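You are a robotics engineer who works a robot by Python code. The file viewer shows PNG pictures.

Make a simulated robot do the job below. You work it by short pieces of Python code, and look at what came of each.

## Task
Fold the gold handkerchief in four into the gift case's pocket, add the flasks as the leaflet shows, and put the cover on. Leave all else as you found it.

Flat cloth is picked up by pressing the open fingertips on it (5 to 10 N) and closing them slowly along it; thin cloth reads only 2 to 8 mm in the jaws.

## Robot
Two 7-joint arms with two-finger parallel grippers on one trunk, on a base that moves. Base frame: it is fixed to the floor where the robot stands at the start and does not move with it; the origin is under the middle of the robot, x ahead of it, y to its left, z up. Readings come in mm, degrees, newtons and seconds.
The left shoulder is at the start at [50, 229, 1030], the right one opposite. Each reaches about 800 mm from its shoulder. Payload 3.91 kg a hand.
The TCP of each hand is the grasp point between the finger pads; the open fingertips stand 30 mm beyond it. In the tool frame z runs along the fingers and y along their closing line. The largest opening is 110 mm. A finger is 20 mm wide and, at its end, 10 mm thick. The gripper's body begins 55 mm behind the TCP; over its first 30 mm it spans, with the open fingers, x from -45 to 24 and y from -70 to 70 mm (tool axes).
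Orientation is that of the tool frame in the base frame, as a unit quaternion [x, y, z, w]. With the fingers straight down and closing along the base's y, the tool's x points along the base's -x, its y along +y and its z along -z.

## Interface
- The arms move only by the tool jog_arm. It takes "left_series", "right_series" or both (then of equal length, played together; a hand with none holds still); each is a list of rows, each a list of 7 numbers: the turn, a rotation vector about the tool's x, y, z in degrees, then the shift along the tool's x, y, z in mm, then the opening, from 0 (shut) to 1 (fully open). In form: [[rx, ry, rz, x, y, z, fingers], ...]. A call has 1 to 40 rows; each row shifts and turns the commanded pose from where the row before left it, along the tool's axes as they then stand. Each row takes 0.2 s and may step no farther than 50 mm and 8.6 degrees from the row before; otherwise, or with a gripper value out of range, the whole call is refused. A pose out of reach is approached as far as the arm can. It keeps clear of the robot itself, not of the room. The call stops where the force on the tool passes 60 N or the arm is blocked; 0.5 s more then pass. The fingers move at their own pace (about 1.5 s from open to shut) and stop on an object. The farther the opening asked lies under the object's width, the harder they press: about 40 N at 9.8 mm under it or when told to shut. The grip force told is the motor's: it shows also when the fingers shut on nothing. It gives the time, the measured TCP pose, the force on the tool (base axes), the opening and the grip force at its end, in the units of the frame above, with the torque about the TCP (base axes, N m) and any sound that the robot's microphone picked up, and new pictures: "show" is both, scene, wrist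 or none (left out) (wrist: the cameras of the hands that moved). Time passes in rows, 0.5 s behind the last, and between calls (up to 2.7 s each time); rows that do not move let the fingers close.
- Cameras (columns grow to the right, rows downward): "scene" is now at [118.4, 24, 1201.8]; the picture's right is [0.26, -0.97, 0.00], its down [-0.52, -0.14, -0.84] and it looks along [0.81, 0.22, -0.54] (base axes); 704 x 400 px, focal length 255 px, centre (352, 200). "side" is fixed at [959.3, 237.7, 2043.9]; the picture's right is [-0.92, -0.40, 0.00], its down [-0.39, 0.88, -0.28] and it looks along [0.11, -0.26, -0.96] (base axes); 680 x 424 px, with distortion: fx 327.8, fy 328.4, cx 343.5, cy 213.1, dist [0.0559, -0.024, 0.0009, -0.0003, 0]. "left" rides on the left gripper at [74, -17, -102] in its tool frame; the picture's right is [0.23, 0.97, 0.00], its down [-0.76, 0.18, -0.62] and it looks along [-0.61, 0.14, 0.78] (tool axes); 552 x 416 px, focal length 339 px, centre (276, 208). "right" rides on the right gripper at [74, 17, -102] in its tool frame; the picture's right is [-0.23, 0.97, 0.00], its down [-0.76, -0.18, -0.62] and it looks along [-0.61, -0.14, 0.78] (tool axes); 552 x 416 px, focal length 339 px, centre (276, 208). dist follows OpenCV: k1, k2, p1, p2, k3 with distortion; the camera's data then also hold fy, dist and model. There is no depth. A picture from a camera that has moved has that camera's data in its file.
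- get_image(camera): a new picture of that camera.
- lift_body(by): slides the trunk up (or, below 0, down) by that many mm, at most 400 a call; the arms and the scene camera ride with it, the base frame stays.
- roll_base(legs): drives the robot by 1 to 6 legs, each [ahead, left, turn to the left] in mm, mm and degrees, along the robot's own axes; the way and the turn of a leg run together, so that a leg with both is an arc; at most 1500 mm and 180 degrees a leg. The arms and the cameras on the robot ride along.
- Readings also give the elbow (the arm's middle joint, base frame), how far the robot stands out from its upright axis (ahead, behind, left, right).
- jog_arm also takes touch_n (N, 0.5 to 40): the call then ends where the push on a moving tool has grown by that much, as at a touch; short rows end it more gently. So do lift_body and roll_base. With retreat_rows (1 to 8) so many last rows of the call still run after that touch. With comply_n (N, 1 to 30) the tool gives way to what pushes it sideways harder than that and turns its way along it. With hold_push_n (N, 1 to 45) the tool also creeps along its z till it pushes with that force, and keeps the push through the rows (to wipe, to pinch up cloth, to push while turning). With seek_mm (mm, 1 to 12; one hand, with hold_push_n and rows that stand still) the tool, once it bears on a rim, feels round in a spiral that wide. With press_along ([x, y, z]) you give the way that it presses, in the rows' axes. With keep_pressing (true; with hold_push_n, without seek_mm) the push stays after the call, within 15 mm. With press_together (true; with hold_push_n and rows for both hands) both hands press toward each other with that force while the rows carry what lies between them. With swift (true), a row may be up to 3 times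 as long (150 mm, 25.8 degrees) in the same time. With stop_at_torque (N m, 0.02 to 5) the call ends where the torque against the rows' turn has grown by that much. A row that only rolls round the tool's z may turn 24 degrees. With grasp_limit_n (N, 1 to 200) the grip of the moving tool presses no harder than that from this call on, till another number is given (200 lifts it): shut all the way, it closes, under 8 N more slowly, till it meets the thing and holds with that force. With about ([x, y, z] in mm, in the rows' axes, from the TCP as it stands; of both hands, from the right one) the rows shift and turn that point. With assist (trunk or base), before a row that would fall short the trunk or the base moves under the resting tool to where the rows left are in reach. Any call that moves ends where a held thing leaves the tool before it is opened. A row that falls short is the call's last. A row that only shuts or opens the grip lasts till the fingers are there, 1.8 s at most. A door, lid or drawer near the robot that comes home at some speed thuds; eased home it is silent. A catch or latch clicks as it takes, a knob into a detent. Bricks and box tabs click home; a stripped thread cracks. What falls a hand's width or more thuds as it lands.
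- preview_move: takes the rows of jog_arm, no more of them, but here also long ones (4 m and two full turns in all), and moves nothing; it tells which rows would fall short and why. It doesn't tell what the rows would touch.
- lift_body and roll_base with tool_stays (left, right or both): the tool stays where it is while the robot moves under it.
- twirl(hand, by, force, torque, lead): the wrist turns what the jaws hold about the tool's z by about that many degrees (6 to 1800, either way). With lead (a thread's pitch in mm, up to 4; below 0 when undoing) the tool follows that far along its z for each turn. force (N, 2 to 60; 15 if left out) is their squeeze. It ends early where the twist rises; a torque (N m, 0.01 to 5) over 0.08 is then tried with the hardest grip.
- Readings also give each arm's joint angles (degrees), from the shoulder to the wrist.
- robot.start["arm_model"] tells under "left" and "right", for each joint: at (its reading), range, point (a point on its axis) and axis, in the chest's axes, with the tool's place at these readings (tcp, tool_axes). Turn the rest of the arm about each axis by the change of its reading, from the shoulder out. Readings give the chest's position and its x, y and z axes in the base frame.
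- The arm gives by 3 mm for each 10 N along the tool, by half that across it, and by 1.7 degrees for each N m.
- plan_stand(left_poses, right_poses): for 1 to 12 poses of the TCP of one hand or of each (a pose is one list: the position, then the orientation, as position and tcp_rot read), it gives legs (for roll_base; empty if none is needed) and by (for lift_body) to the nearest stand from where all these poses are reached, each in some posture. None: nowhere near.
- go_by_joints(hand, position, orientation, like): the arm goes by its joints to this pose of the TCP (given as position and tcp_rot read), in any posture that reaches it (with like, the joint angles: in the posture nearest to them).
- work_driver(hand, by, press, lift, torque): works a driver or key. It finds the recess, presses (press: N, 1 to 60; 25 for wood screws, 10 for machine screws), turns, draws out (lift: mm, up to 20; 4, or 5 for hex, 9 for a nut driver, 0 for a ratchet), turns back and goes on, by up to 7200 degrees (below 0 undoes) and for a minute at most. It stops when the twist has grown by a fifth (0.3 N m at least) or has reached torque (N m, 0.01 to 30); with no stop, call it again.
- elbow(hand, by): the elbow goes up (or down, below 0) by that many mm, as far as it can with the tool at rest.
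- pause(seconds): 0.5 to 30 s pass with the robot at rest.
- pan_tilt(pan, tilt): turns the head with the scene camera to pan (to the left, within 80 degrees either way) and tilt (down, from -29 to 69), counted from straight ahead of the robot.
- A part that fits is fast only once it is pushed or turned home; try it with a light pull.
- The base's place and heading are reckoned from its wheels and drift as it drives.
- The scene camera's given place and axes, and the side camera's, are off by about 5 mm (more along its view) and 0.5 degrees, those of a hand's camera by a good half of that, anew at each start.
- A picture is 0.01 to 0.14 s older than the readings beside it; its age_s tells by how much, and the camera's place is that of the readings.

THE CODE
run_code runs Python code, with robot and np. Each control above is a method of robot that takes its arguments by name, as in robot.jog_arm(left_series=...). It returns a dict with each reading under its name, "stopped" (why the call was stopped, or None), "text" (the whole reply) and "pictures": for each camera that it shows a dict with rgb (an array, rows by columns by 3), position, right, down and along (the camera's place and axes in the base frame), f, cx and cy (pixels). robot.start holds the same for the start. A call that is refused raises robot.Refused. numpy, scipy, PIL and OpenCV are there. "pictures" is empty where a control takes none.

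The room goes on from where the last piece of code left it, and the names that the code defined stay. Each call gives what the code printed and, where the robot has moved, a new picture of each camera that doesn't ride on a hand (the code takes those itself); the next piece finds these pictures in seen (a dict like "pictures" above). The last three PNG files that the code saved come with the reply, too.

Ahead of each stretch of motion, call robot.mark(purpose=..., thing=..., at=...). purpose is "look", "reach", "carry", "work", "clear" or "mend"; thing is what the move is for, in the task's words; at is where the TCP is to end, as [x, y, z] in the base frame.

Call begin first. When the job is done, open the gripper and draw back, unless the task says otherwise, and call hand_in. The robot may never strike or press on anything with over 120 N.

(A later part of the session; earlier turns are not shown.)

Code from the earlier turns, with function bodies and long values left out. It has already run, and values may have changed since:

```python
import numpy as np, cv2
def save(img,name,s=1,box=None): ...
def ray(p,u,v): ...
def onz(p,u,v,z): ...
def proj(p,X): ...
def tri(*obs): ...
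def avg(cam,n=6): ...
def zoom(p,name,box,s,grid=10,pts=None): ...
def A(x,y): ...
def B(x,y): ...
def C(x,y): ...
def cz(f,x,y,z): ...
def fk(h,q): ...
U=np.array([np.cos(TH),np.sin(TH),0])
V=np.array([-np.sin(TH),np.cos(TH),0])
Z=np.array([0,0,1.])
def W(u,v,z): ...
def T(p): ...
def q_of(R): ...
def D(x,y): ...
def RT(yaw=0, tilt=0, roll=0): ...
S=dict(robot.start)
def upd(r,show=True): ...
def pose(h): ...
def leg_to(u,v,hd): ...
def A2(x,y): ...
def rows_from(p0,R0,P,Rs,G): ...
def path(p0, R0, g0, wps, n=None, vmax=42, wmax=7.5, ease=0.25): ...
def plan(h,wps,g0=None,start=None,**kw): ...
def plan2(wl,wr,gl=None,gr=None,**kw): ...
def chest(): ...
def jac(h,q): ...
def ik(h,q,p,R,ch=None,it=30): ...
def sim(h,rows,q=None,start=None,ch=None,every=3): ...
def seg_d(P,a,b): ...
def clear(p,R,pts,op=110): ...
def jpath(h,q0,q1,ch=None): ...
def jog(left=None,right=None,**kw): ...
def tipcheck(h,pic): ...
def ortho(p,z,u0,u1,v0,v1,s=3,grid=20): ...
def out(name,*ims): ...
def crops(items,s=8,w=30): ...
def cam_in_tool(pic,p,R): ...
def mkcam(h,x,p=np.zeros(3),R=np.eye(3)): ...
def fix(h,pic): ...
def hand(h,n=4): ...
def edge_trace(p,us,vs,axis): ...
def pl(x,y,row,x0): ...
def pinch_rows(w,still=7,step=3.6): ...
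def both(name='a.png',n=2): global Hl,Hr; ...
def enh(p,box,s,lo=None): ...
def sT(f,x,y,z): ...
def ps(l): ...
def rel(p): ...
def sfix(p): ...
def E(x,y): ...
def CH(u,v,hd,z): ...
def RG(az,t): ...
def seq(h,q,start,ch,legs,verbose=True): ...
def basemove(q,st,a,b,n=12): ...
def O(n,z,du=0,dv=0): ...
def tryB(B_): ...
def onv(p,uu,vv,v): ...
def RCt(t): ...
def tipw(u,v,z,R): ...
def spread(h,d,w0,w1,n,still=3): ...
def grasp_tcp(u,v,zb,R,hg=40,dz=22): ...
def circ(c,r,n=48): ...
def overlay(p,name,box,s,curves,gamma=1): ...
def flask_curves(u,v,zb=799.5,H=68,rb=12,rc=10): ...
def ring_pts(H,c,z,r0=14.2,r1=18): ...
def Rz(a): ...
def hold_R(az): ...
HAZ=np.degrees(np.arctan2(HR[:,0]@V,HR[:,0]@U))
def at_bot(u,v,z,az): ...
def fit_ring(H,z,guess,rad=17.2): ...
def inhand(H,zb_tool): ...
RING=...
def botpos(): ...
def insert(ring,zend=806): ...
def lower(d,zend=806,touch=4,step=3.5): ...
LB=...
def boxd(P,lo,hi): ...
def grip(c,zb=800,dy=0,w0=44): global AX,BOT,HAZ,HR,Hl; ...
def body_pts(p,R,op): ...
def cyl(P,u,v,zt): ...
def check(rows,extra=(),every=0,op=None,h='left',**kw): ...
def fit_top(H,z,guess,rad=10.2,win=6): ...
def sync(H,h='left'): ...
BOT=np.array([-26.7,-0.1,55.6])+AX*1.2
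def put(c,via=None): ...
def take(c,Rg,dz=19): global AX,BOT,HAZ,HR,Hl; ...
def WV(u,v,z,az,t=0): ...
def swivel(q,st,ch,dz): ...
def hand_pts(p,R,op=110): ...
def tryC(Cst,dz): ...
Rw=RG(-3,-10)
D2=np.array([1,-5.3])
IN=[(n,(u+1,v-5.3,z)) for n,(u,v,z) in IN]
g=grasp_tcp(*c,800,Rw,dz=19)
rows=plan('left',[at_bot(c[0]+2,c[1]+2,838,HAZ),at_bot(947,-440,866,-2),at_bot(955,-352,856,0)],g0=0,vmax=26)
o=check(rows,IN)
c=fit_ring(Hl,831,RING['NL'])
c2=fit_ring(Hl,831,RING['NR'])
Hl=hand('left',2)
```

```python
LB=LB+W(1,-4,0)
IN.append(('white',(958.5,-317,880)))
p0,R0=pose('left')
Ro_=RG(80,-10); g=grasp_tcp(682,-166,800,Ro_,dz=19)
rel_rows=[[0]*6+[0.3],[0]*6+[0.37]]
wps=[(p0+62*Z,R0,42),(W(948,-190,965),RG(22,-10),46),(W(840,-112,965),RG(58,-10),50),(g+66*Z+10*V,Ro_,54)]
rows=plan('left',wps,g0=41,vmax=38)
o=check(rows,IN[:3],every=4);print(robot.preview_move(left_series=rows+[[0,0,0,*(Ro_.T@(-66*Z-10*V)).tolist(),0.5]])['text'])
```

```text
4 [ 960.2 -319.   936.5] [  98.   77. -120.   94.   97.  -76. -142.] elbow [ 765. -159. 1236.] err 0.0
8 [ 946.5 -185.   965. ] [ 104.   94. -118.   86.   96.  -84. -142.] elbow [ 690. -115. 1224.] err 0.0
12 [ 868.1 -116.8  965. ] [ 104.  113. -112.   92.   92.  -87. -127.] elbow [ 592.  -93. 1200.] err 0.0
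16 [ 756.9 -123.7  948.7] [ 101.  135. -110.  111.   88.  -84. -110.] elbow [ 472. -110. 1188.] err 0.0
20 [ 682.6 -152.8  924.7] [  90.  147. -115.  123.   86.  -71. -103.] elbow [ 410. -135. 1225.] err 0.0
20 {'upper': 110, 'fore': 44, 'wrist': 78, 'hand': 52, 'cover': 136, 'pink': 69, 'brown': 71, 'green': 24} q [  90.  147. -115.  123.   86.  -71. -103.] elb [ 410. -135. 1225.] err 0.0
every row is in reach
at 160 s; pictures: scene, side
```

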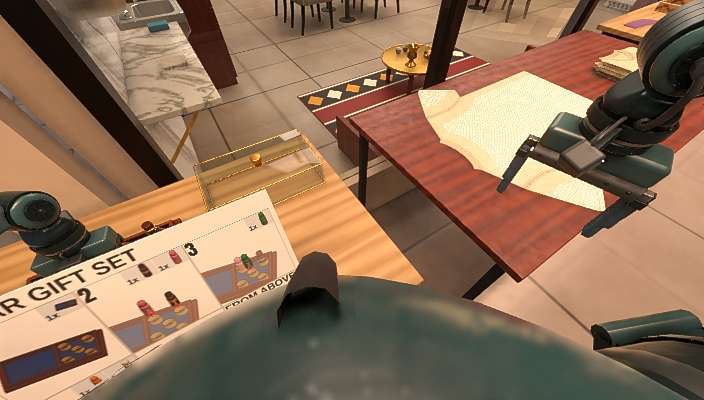

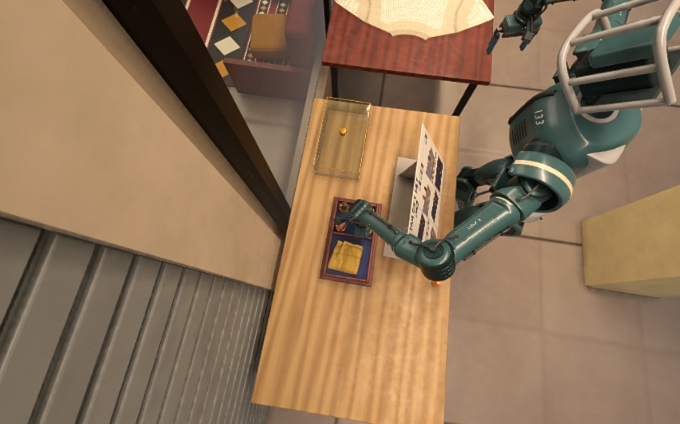

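```python
robot.mark(purpose='clear',thing='white flask',at=(p0+62*Z).round().tolist())
r=jog(rel_rows+plan('left',wps[:1],g0=41,vmax=28,ease=0.1))
robot.mark(purpose='reach',thing='orange flask',at=g.round().tolist())
rows=plan('left',wps[1:],vmax=38); check(rows,IN)
r=jog(rows)
Hl=hand('left',3);sync(Hl)
c=fit_top(Hl,868,(682,-166));print(c)
overlay(Hl,'a.png',(100,0,460,300),3.6,flask_curves(*c,zb=800,rb=12.5,rc=10.2));
```

```text
stopped: None
left [ 960.5 -318.1  934. ] z [-17.8   0.4 -98.4] yawx 0.2 open 42.6 grip 0.0 F [-0.1  0.2  0.2] tq [0.01, 0.04, 0.0] elb [ 765. -160. 1232.] [  97.   77. -119.   94.   96.  -76. -142.]
["left joints allow a turn about the tool's z of: [30.0, -310.0]", 'stops so far: 1']
15 {'upper': 134, 'fore': 67, 'wrist': 79, 'hand': 52, 'cover': 178, 'pink': 82, 'brown': 98, 'green': 42, 'white': 26} q [  90.  147. -115.  123.   86.  -71. -103.] elb [ 410. -134. 1225.] err 0.0
stopped: None
left [ 680.3 -154.3  925.4] z [ -2.7 -17.1 -98.5] yawx 79.5 open 53.9 grip 0.0 F [0.2 0.  0.6] tq [-0.04, 0.0, 0.03] elb [ 420. -132. 1250.] [  84.  146. -115.  124.   89.  -65. -103.]
["left joints allow a turn about the tool's z of: [70.0, -270.0]", 'stops so far: 1']
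[ 678.1 -171.7]
at 165 s; pictures: scene, side, a.png
```

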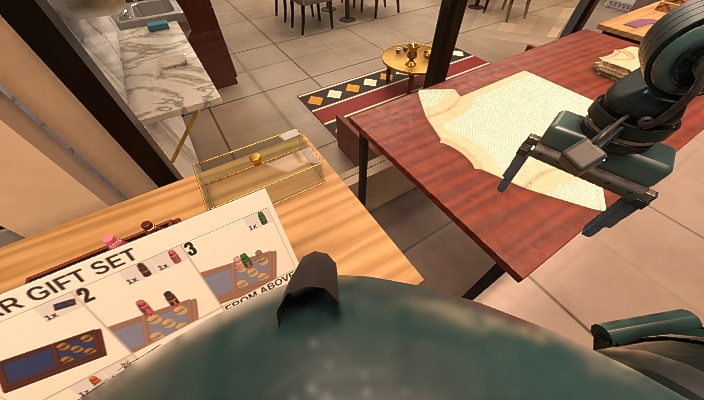

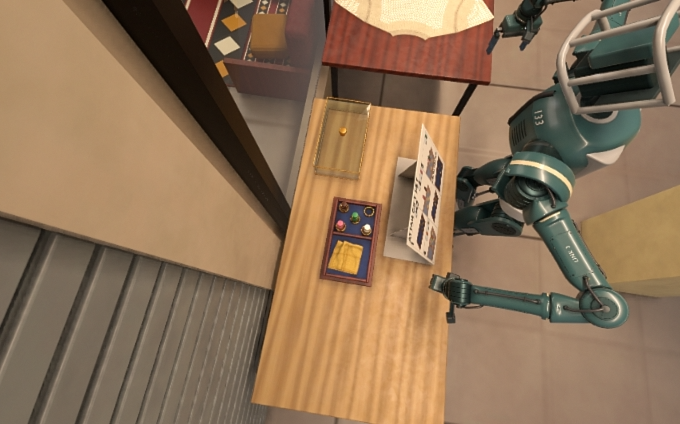

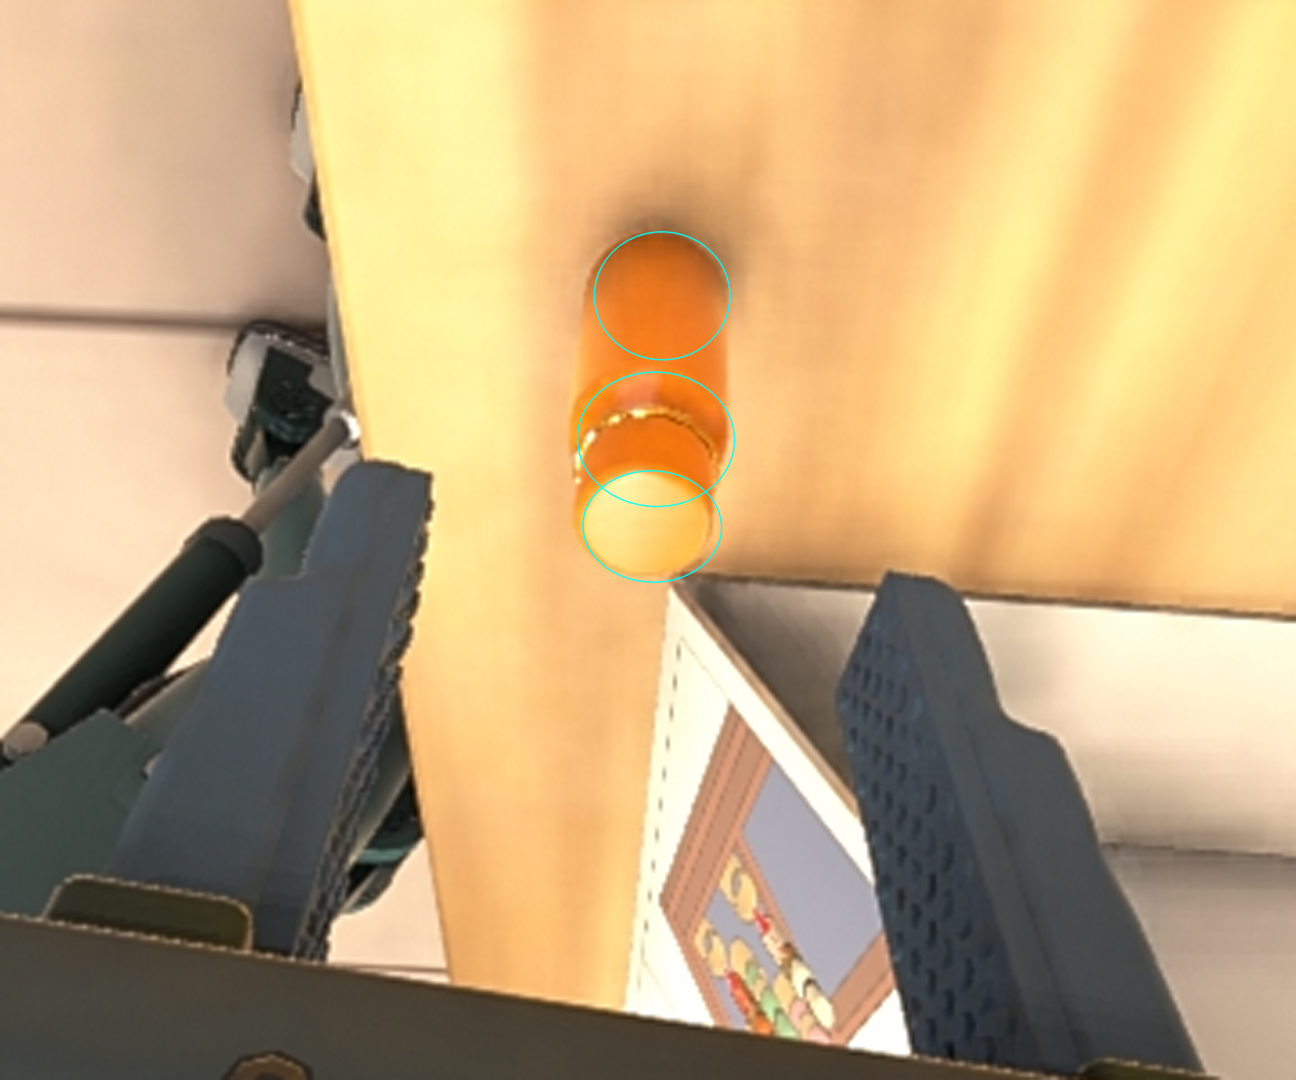

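```python
print('leaflet corner',T(onz(Hl,100+672/3.6,575/3.6,803)))
c=np.array([677.1,-171.3]); g=grasp_tcp(*c,800,Ro_,dz=19); rows=plan('left',[(g,Ro_,46)],vmax=20); o=check(rows,IN); print(robot.preview_move(left_series=rows)['text'])
assert min(min(clear(a[0],a[1],a[3],40).values()) for a in o)>22
c=take(c,Ro_)
```

```text
leaflet corner [ 684.3 -234.9  803. ]
4 {'upper': 248, 'fore': 108, 'wrist': 64, 'hand': 27, 'cover': 422, 'pink': 322, 'brown': 357, 'green': 295, 'white': 235} q [  93.  143. -129.  119.   78.  -61.  -99.] elb [ 428. -126. 1204.] err 0.0
every row is in reach
stopped: None
left [ 681.  -167.9  854.6] z [ -3.8 -17.5 -98.4] yawx 80.6 open 46.3 grip 0.0 F [-0.2  0.8  0. ] tq [-0.01, 0.03, 0.02] elb [ 493. -101. 1270.] [  75.  130. -128.  118.   87.  -42.  -95.]
["left joints allow a turn about the tool's z of: [70.0, -270.0]", 'stops so far: 1']
[ 676.6 -170. ] G in tool [ 0.2 -2.5 16.8]
stopped: None
left [ 678.5 -168.6  855.5] z [ -3.4 -17.7 -98.4] yawx 80.5 open 25.0 grip 19.1 F [ 0.3  0.2 -0.4] tq [0.01, 0.03, -0.01] elb [ 489. -103. 1266.] [  75.  131. -129.  118.   87.  -42.  -96.]
["left joints allow a turn about the tool's z of: [70.0, -270.0]", 'stops so far: 1']
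[ 677.1 -168.5] bottom in tool [ 7.4  0.1 56.1] [-0.177 -0.005 -0.984]
at 168 s; pictures: scene, side, a.png, b.png
```

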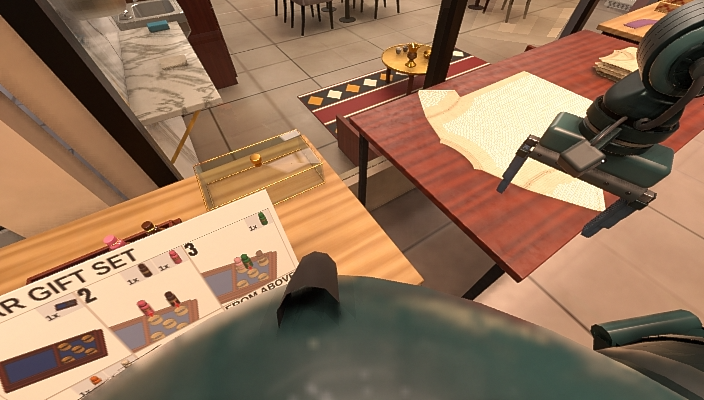

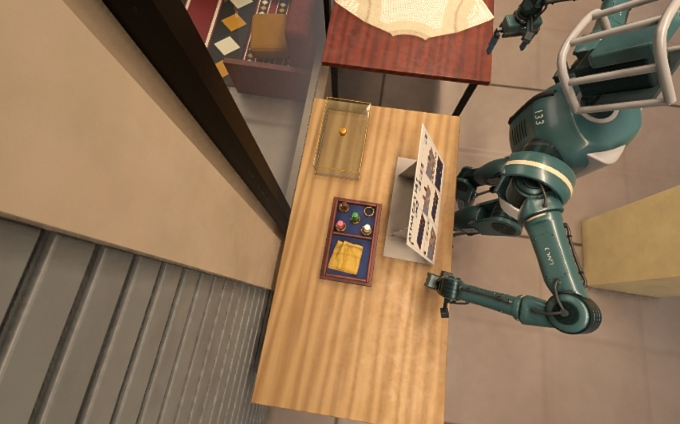

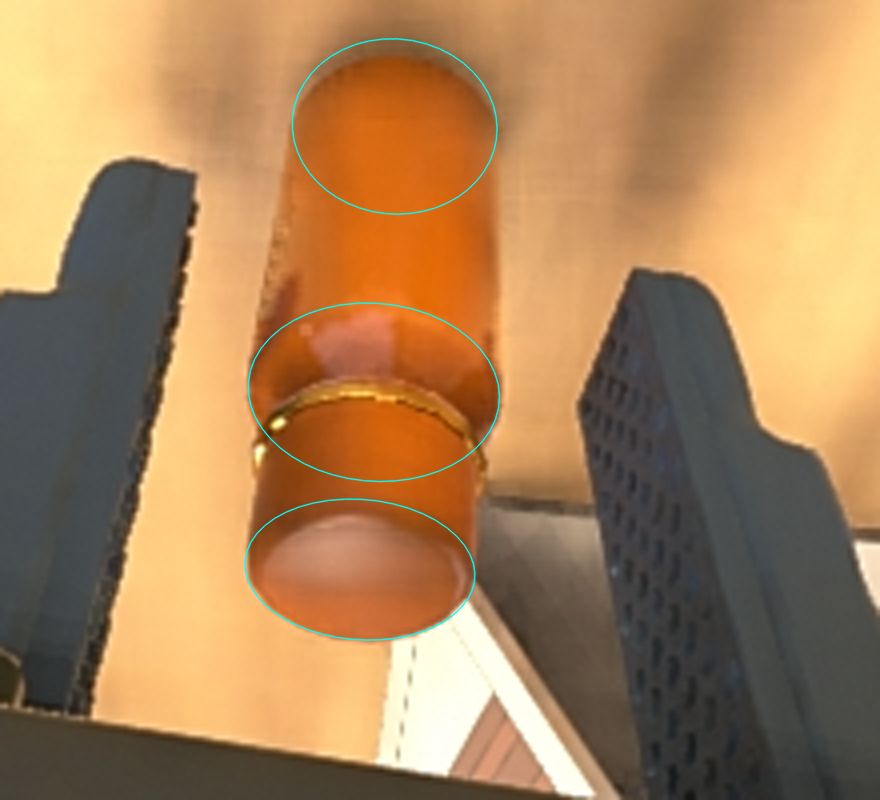

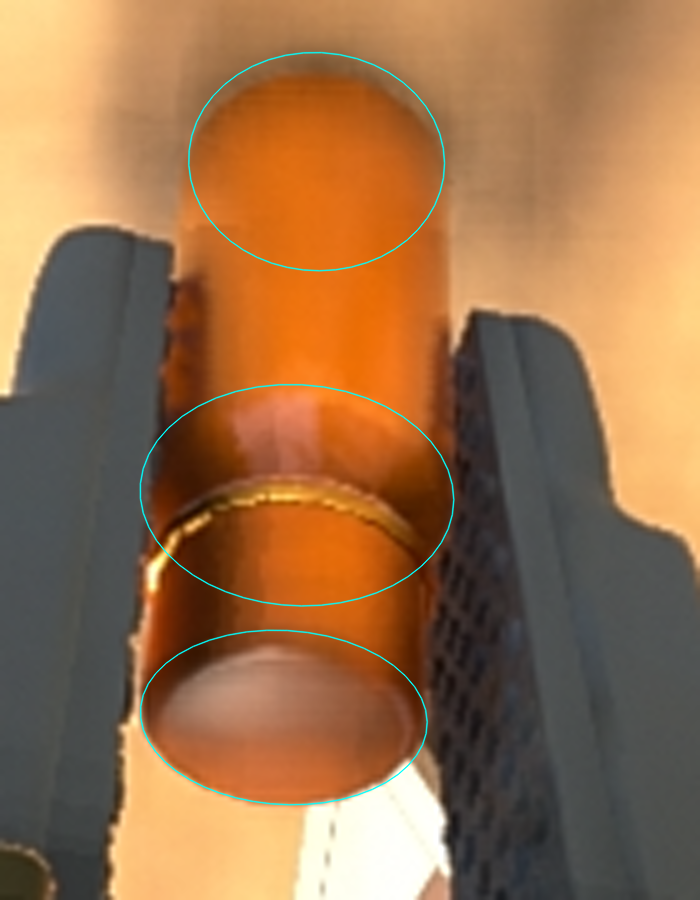

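```python
robot.mark(purpose='carry',thing='orange flask',at=at_bot(*RING['NR'],812,-3)[0].round().tolist())
rows=plan('left',[at_bot(c[0]+2,c[1]+8,850,HAZ),at_bot(835,-112,905,58),at_bot(945,-190,915,22),at_bot(955,-345,912,0),at_bot(958,-392,872,-3)],g0=0,vmax=38)
o=check(rows,IN,every=5);print(robot.preview_move(left_series=rows)['text'])
print('flask to white',min(cyl(np.array([T(a[0]+a[1]@BOT)]),958.5,-317,880)-12.5 for a in o))
```

```text
5 [ 699.1 -146.1  926.8] [  70.  136. -111.  120.   97.  -55. -107.] elbow [ 472. -113. 1299.] err 0.0
10 [ 865.4 -114.9  964.9] [  72.  110.  -94.   92.  104.  -75. -129.] elbow [ 606.  -93. 1258.] err 0.0
15 [ 950.  -207.7  971.5] [  74.   91.  -88.   88.   97.  -84. -143.] elbow [ 701. -118. 1230.] err 0.0
20 [ 958.7 -361.8  961.7] [  75.   75.  -88.   98.   92.  -86. -136.] elbow [ 773. -166. 1208.] err 0.0
23 [ 960.6 -392.4  928.5] [  73.   69.  -89.   95.   90.  -82. -135.] elbow [ 793. -187. 1195.] err 0.0
23 {'upper': 76, 'fore': 52, 'wrist': 69, 'hand': 32, 'cover': 110, 'pink': 92, 'brown': 81, 'green': 35, 'white': 42} q [  73.   69.  -89.   95.   90.  -82. -135.] elb [ 793. -187. 1195.] err 0.0
every row is in reach
flask to white 20.700000000000045
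at 168 s; pictures: scene, side
```

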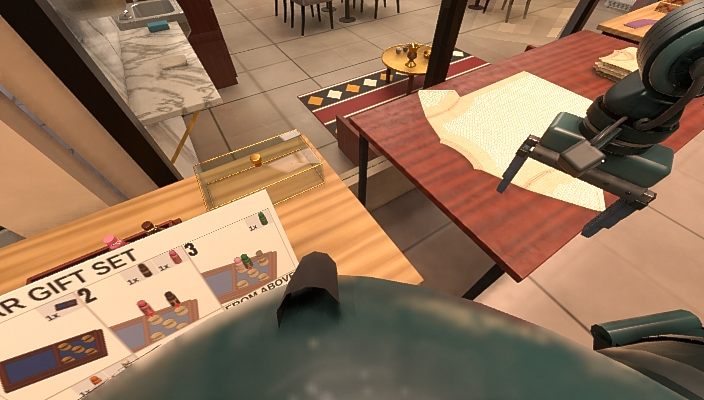

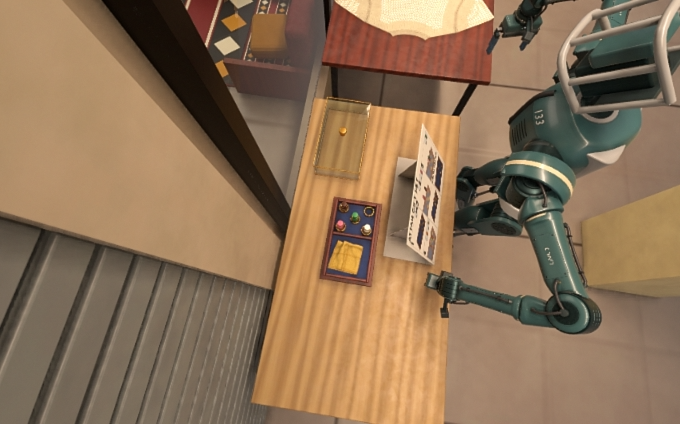

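```python
r=jog(rows)
Hl=hand('left',3);sync(Hl);print('bottom',botpos())
c=fit_ring(Hl,831,RING['NR']);print(c)
overlay(Hl,'c.png',(130,0,450,260),4.2,[circ(W(*c,831),17.2)]);
o=check(plan('left',[at_bot(*c,812,-3)],g0=0,vmax=14),IN,op=42)
```

```text
stopped: None
left [ 960.2 -394.4  928.2] z [-16.7   1.5 -98.6] yawx -3.1 open 25.0 grip 19.3 F [-0.1  0.  -0.9] tq [0.0, 0.03, 0.01] elb [ 788. -189. 1191.] [  70.   69.  -85.   96.   88.  -83. -134.]
["left joints allow a turn about the tool's z of: [30.0, -300.0]", 'stops so far: 1']
bottom [ 959.  -392.6  874.1]
[ 957.5 -394.6]
5 {'upper': 47, 'fore': 18, 'wrist': 89, 'hand': 95, 'cover': 65, 'pink': 59, 'brown': 55, 'green': 19, 'white': 24} q [  64.   65.  -88.   90.   86.  -76. -136.] elb [ 798. -199. 1169.] err 0.0
at 173 s; pictures: scene, side, c.png
```

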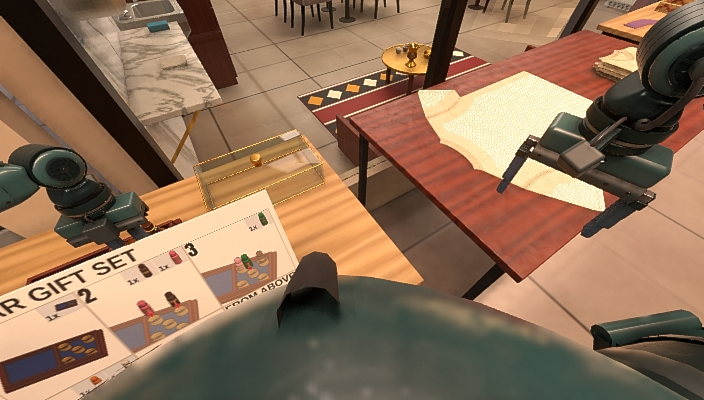

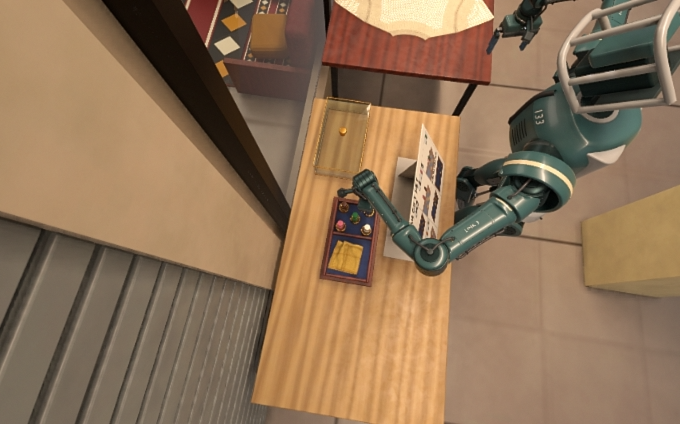

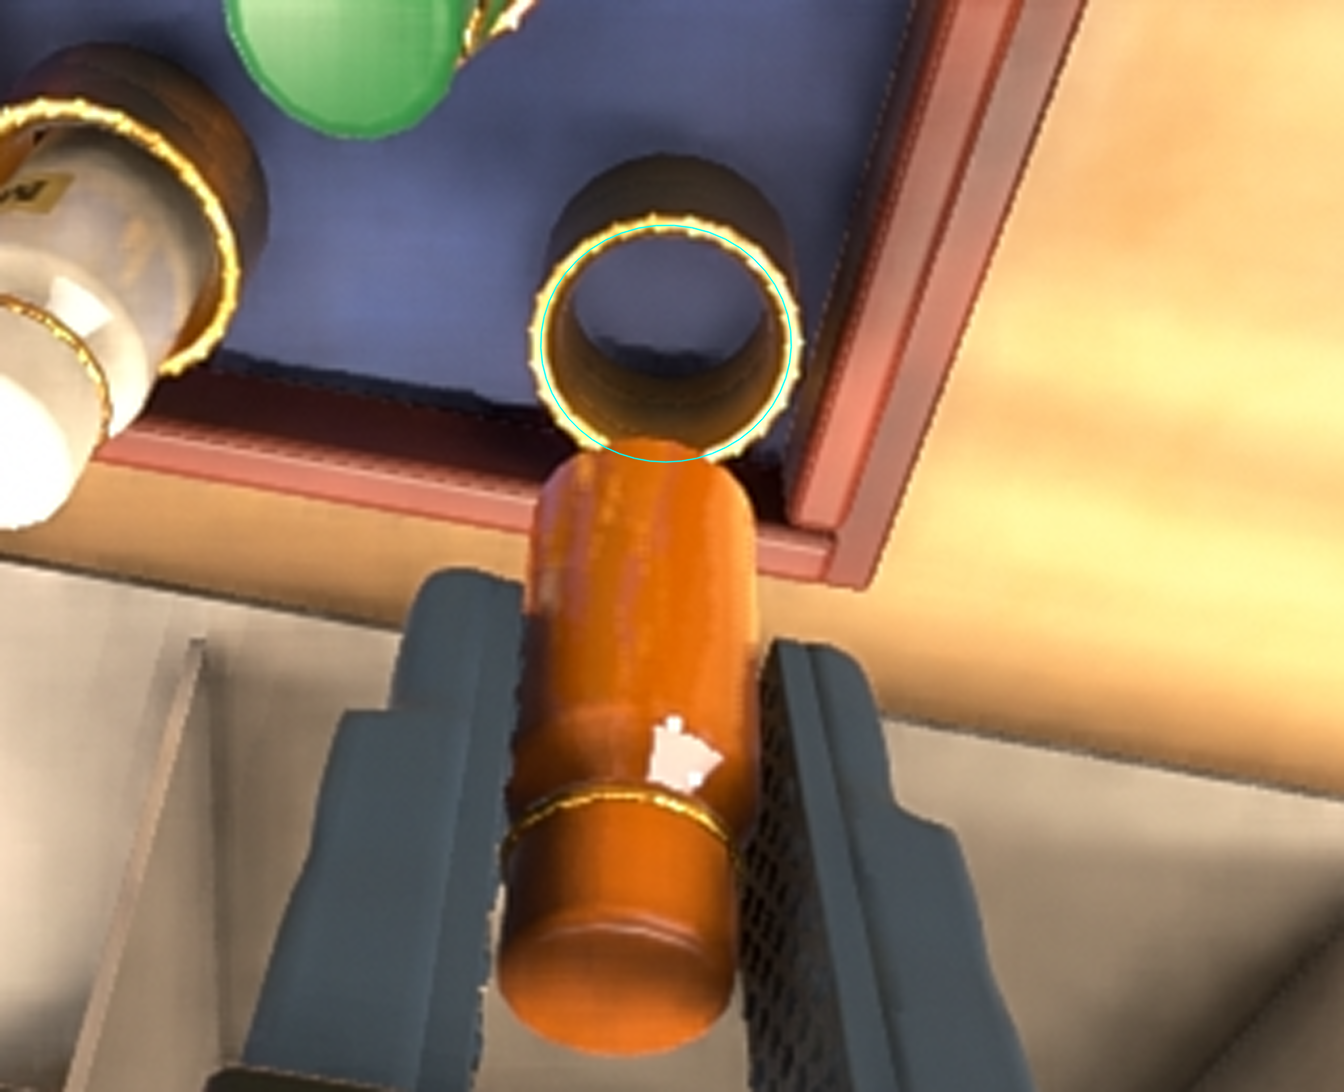

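```python
r=upd(robot.elbow(hand='left',by=65)); print(T(np.array(S['left_elbow'])),S['left_joint angles'])
Hl=hand('left',3);sync(Hl);print('bottom',botpos())
c=fit_ring(Hl,831,RING['NR']);print(c)
o=check(plan('left',[at_bot(*c,812,-3)],g0=0,vmax=14),IN,op=42)
assert min(min(clear(a[0],a[1],a[3],40).values()) for a in o)>35
put(c+[1.2,0])
Hl=hand('left',2)
overlay(Hl,'a.png',(190,40,390,290),4,[]);
```

```text
stopped: None
[ 809.5 -203.1 1253.7] [102.7, 65.3, -128.7, 95.7, 100.6, -69.7, -135.7]
bottom [ 959.6 -392.5  874.2]
[ 957.7 -393.6]
5 {'upper': 99, 'fore': 54, 'wrist': 91, 'hand': 95, 'cover': 65, 'pink': 58, 'brown': 55, 'green': 19, 'white': 23} q [  94.   61. -130.   90.  101.  -61. -137.] elb [ 824. -223. 1233.] err 0.0
stopped: None
left [ 961.2 -396.3  890.7] z [-17.7   1.7 -98.4] yawx -3.3 open 25.0 grip 18.5 F [-0.5  0.   0. ] tq [-0.01, -0.01, 0.0] elb [ 814. -212. 1226.] [  92.   64. -121.   92.   97.  -68. -136.]
["left joints allow a turn about the tool's z of: [30.0, -310.0]", 'stops so far: 1']
bottom [ 958.5 -395.8  834.2]
stopped: stopped in row 8 (left hand): the force on the tool changed by as much as was asked; the commanded pose now lies on the row's line, as far along as the tool got
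left [ 959.1 -396.7  867.1] z [-17.7   1.7 -98.4] yawx -3.3 open 25.0 grip 18.2 F [-0.2  0.1 -0.1] tq [-0.03, 0.0, 0.01] elb [ 821. -219. 1218.] [  88.   62. -121.   90.   97.  -65. -136.]
["left joints allow a turn about the tool's z of: [30.0, -310.0]", 'stops so far: 1', "stopped in row 8 (left hand): the force on the tool changed by as much as was asked; the commanded pose now lies on the row's line, as far along as the tool got"]
bottom [ 956.5 -396.2  810.6]
at 178 s; pictures: scene, side, a.png
```

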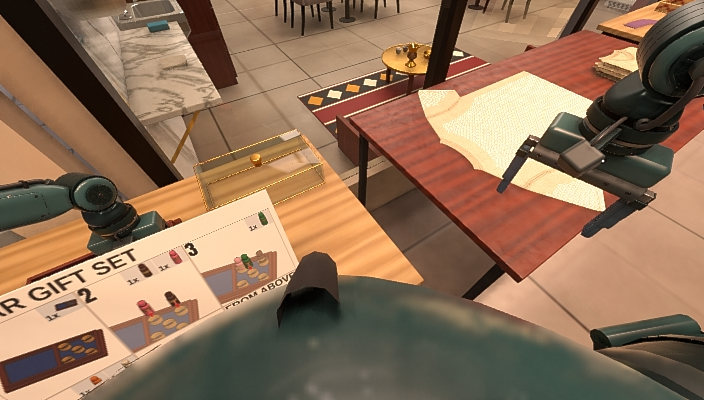

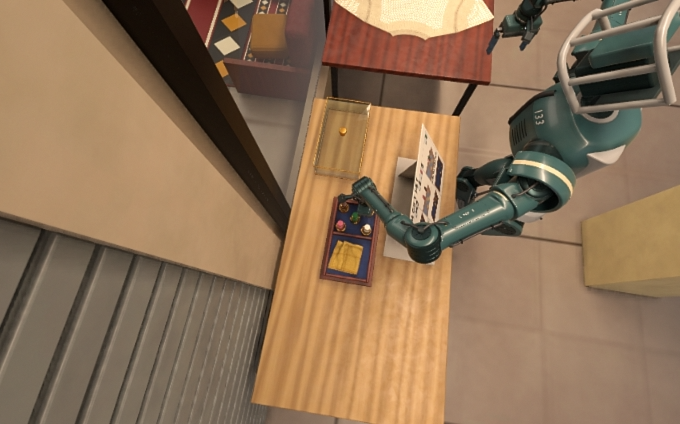

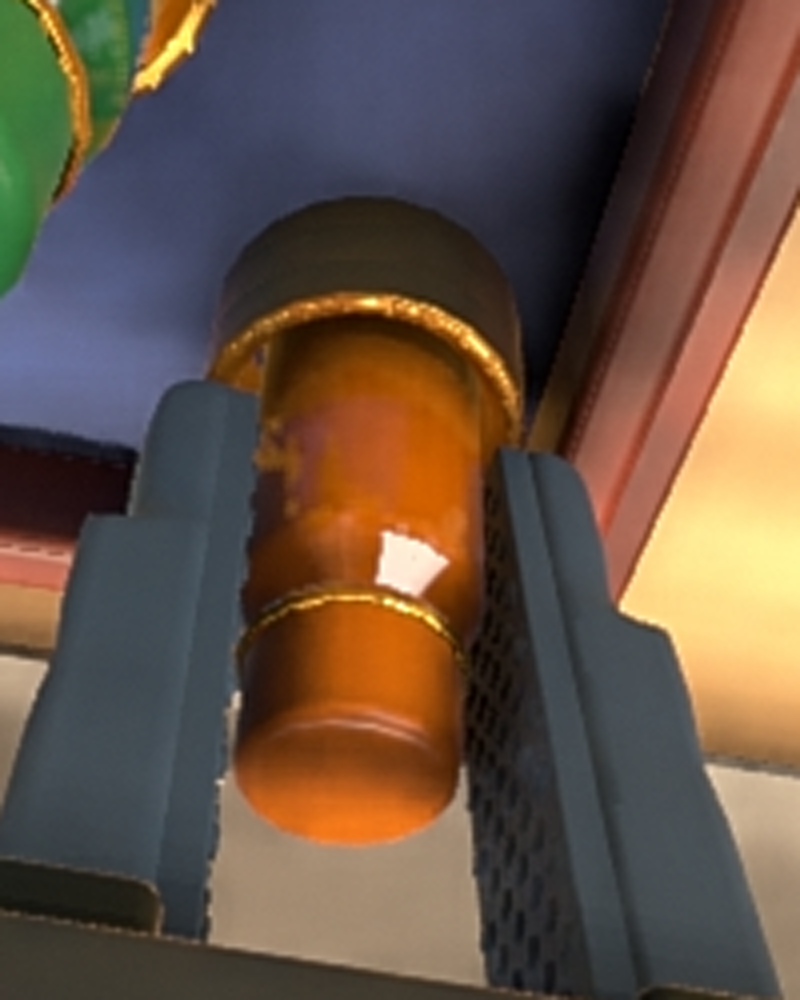

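```python
IN.append(('orange',(958.5,-394,880)))
p0,R0=pose('left')
s3=avg('scene',4); zoom(s3,'b.png',(185,120,335,220),9)
robot.mark(purpose='clear',thing='orange flask',at=(p0+64*Z).round().tolist())
r=jog(rel_rows+plan('left',[(p0+64*Z,R0,42)],g0=41,vmax=28,ease=0.1))
Rk=RG(-8,20); kn=W(1107,-672,896)
robot.mark(purpose='reach',thing='cover',at=(kn-20*Rk[:,2]).round().tolist())
rows=plan('left',[(W(1010,-500,975),RG(-5,4),52),(kn-20*Rk[:,2]-45*Rk[:,2]+22*Z,Rk,62)],vmax=36)
o=check(rows,IN,every=4);print(robot.preview_move(left_series=rows+[[0,0,0,*(Rk.T@(45*Rk[:,2]-22*Z)).tolist(),0.5]])['text'])
assert min(min(clear(a[0],a[1],a[3],40).values()) for a in o)>40
r=jog(rows)
Hl=hand('left',6);sync(Hl);H_w=Hl
zoom(Hl,'a.png',(0,0,552,330),2.7,grid=50)
```

```text
stopped: None
left [ 960.2 -396.7  929.8] z [-18.    2.  -98.3] yawx -3.3 open 44.5 grip 0.1 F [0.8 0.3 1.5] tq [0.01, 0.02, 0.0] elb [ 806. -201. 1237.] [  94.   67. -117.   95.   97.  -74. -135.]
["left joints allow a turn about the tool's z of: [30.0, -310.0]", 'stops so far: 1']
4 [1007.  -493.6  974.5] [  98.   55. -114.   95.   91.  -71. -123.] elbow [ 841. -251. 1253.] err 0.0
8 [1068.9 -631.3  978.9] [  95.   32. -112.   77.   83.  -64. -116.] elbow [ 879. -371. 1249.] err 0.0
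10 [1085.  -668.9  979.1] [  93.   25. -111.   69.   82.  -63. -116.] elbow [ 881. -408. 1244.] err 0.0
10 {'upper': 108, 'fore': 80, 'wrist': 90, 'hand': 92, 'cover': 58, 'pink': 92, 'brown': 70, 'green': 37, 'white': 53, 'orange': 26} q [  93.   25. -111.   69.   82.  -63. -116.] elb [ 881. -408. 1244.] err 0.0
every row is in reach
stopped: None
left [1084.1 -668.7  982. ] z [ 33.8  -4.5 -94. ] yawx -7.4 open 61.8 grip 0.0 F [-0.1 -0.1 -0.1] tq [-0.02, -0.04, 0.0] elb [ 881. -405. 1246.] [  94.   25. -112.   70.   82.  -63. -115.]
["left joints allow a turn about the tool's z of: [50.0, -290.0]", 'stops so far: 1']
at 183 s; pictures: scene, side, b.png, a.png
```

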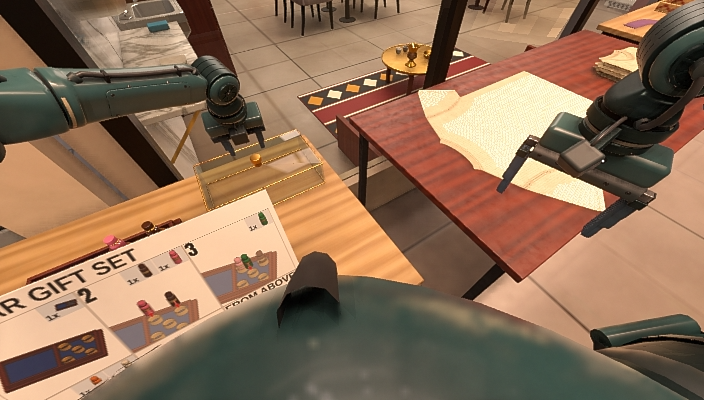

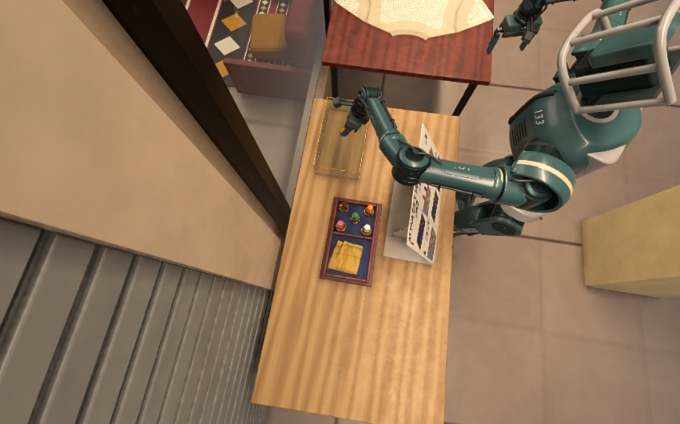

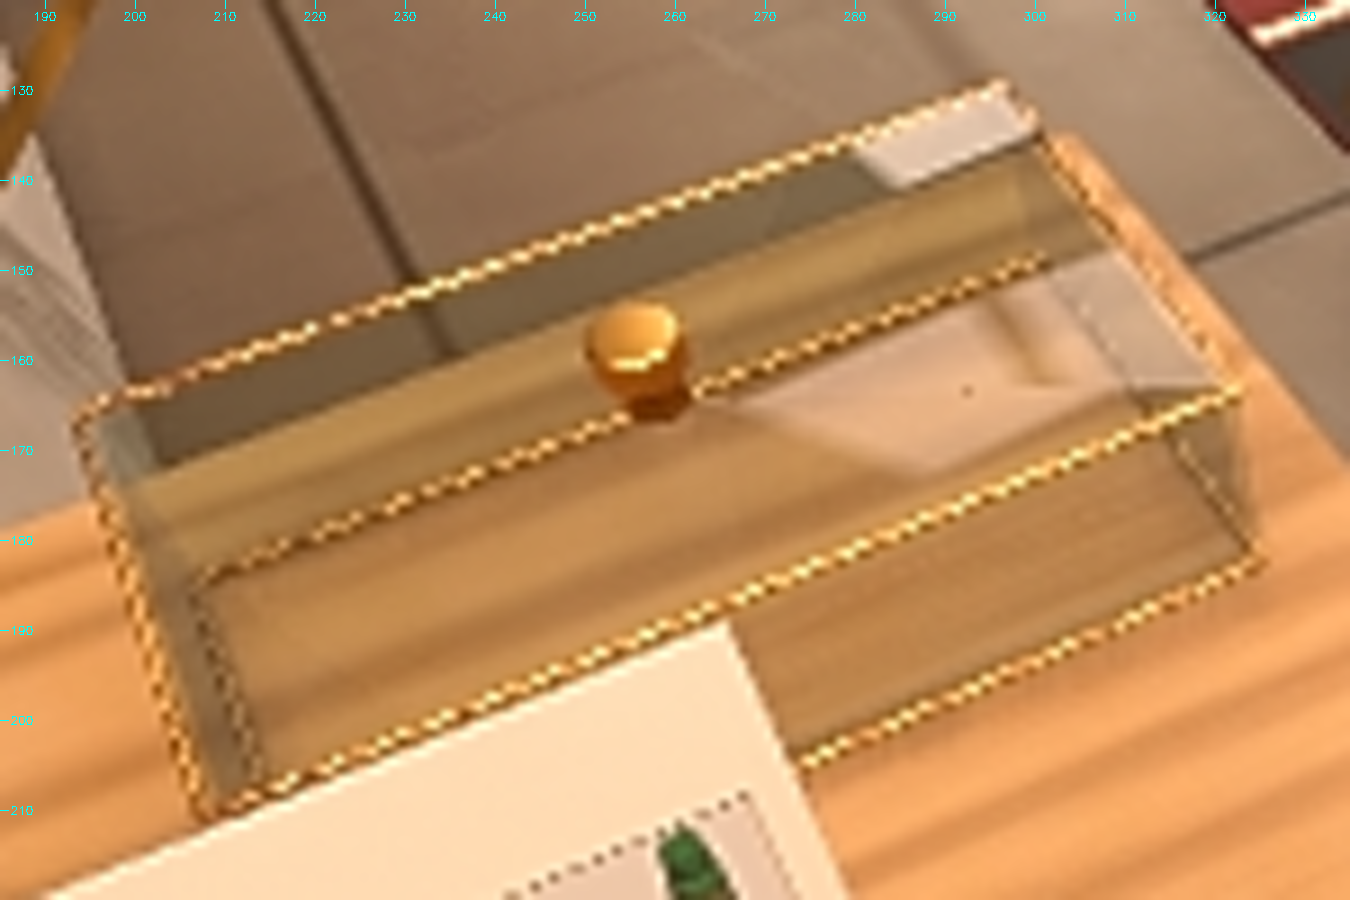

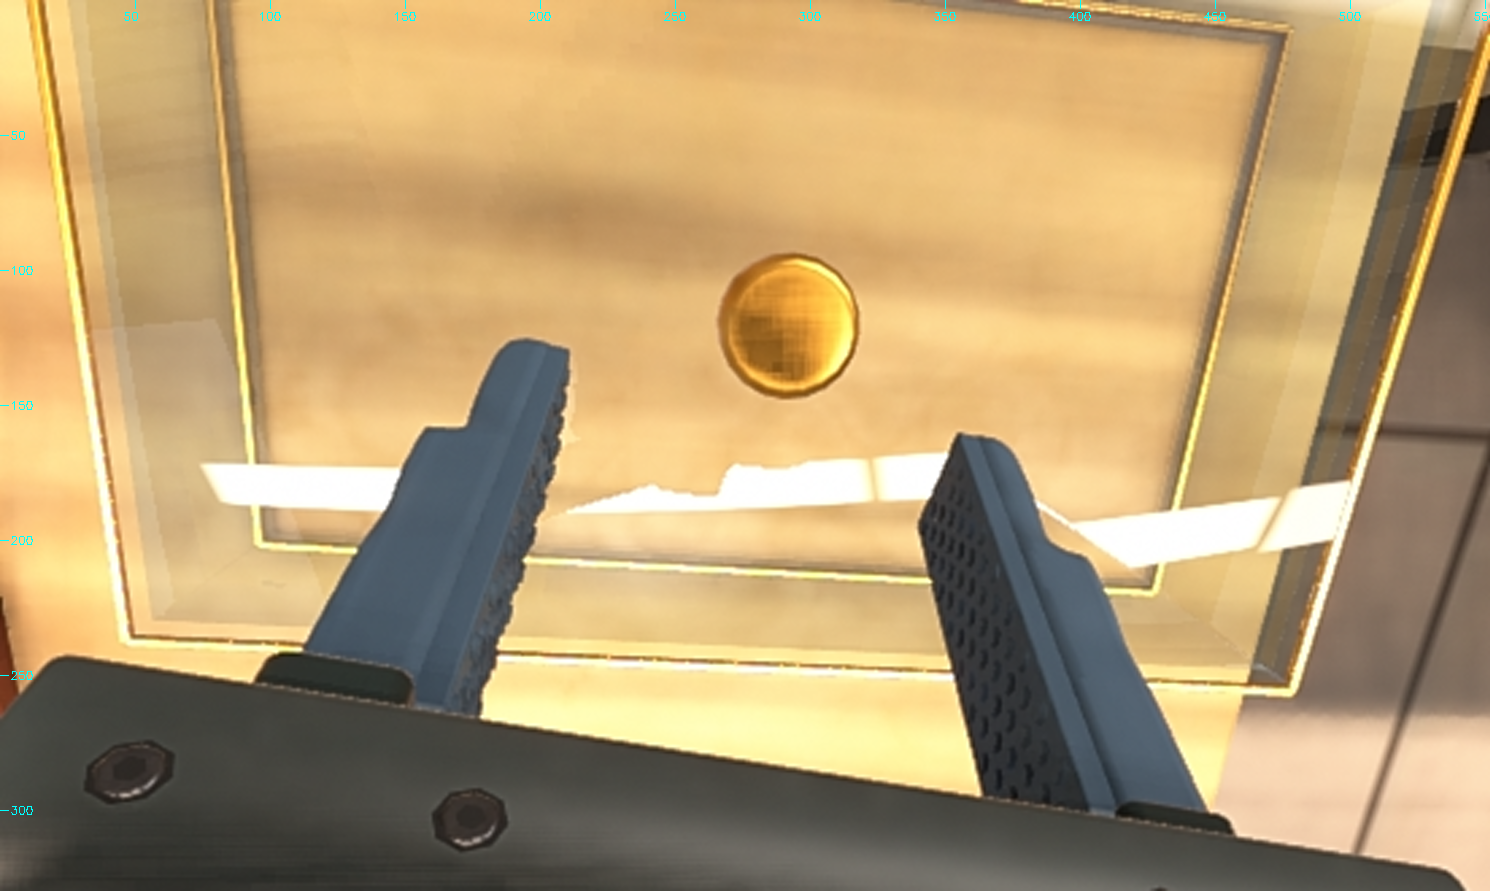

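```python
def Pp(x,y): return (x/2.7,y/2.7)
obs_bot=[(Pp(258,545),(-1,1)),(Pp(1156,593),(-1,-1)),(Pp(1290,30),(1,-1))]
obs_top=[(Pp(126,640),(-1,1)),(Pp(1294,691),(-1,-1))]
for px,s in obs_bot: print('bot',s,T(onz(Hl,*px,802)))
for px,s in obs_top: print('top',s,[T(onz(Hl,*px,z)) for z in(878,882,886)])
print('left lines',T(onz(Hl,*Pp(213,0),802)),T(onz(Hl,*Pp(35,0),882)),'right top',T(onz(Hl,*Pp(1486,40),882)))
for z in(905,910,915,920): print(z,T(onz(Hl,*Pp(789,326),z)),np.linalg.norm(onz(Hl,*Pp(719,326),z)-onz(Hl,*Pp(860,326),z)).round(1))
def S3(x,y): return (185+x/9,120+y/9)
print('head: corners',[T(onz(s3,*S3(x,y),882)) for x,y in[(78,415),(1003,85),(1240,392),(208,818)]])
cen=np.mean([onz(s3,*S3(x,y),882) for x,y in[(78,415),(1003,85),(1240,392),(208,818)]],0)
for z in(882,890,895,900,905,910,915,920): print(z,((proj(s3,cen+(z-882)*Z)-[185,120])*9).round())
```

```text
bot (-1, 1) [1018.4 -521.7  802. ]
bot (-1, -1) [1019.2 -836.   802. ]
bot (1, -1) [1201.6 -834.5  802. ]
top (-1, 1) [array([1017.7, -520.5,  878. ]), array([1019.6, -522.9,  882. ]), array([1021.5, -525.2,  886. ])]
top (-1, -1) [array([1018.3, -838.2,  878. ]), array([1020.2, -834.9,  882. ]), array([1022.1, -831.5,  886. ])]
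left lines [1177.3 -522.6  802. ] [1159.7 -522.9  882. ] right top [1183.8 -832.6  882. ]
905 [1110.3 -678.1  905. ] 30.0
910 [1110.7 -677.4  910. ] 29.2
915 [1111.  -676.8  915. ] 28.4
920 [1111.4 -676.1  920. ] 27.7
head: corners [array([1186.2, -528.3,  882. ]), array([1193.6, -835.8,  882. ]), array([1013.7, -837.8,  882. ]), array([1008.9, -530.3,  882. ])]
882 [661. 402.]
890 [653. 383.]
895 [648. 371.]
900 [644. 359.]
905 [639. 346.]
910 [634. 334.]
915 [629. 321.]
920 [624. 308.]
at 183 s; pictures: none, as the robot has not moved
```

```python
kn=W(1110.6,-677.6,902); g=kn-17.8*Rk[:,2]
robot.mark(purpose='reach',thing='cover',at=g.round().tolist())
rows=plan('left',[(g-12*Rk[:,2]+12*Z,Rk,54),(g,Rk,50)],vmax=18)
COV=([1016,-838,800],[1204,-519,883]); check(rows,IN)
r=jog(rows)
Hl=hand('left',4);sync(Hl);H_x=Hl
c=fit_top(Hl,909,(1110.6,-677.6),rad=14.4);p,R=pose('left');G=R.T@(W(*c,902)-p);print(c,'G in tool',G.round(1))
overlay(Hl,'a.png',(0,0,552,330),2.7,[circ(W(*c,909),14.5),circ(W(*c,895),14.5)]);
```

```text
5 {'upper': 73, 'fore': 86, 'wrist': 148, 'hand': 167, 'cover': 4, 'pink': 283, 'brown': 211, 'green': 253, 'white': 302, 'orange': 236} q [  86.   19. -112.   56.   82.  -57. -121.] elb [ 877. -439. 1204.] err 0.0
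stopped: None
left [1106.7 -677.9  917. ] z [ 34.   -4.8 -93.9] yawx -7.9 open 50.4 grip 0.0 F [-0.2  0.5  0.9] tq [-0.01, 0.0, 0.0] elb [ 878. -442. 1202.] [  86.   18. -113.   55.   83.  -56. -121.]
["left joints allow a turn about the tool's z of: [50.0, -300.0]", 'stops so far: 1']
[1109.7 -679.3] G in tool [-4.4  1.9 17.2]
at 185 s; pictures: scene, side, a.png
```

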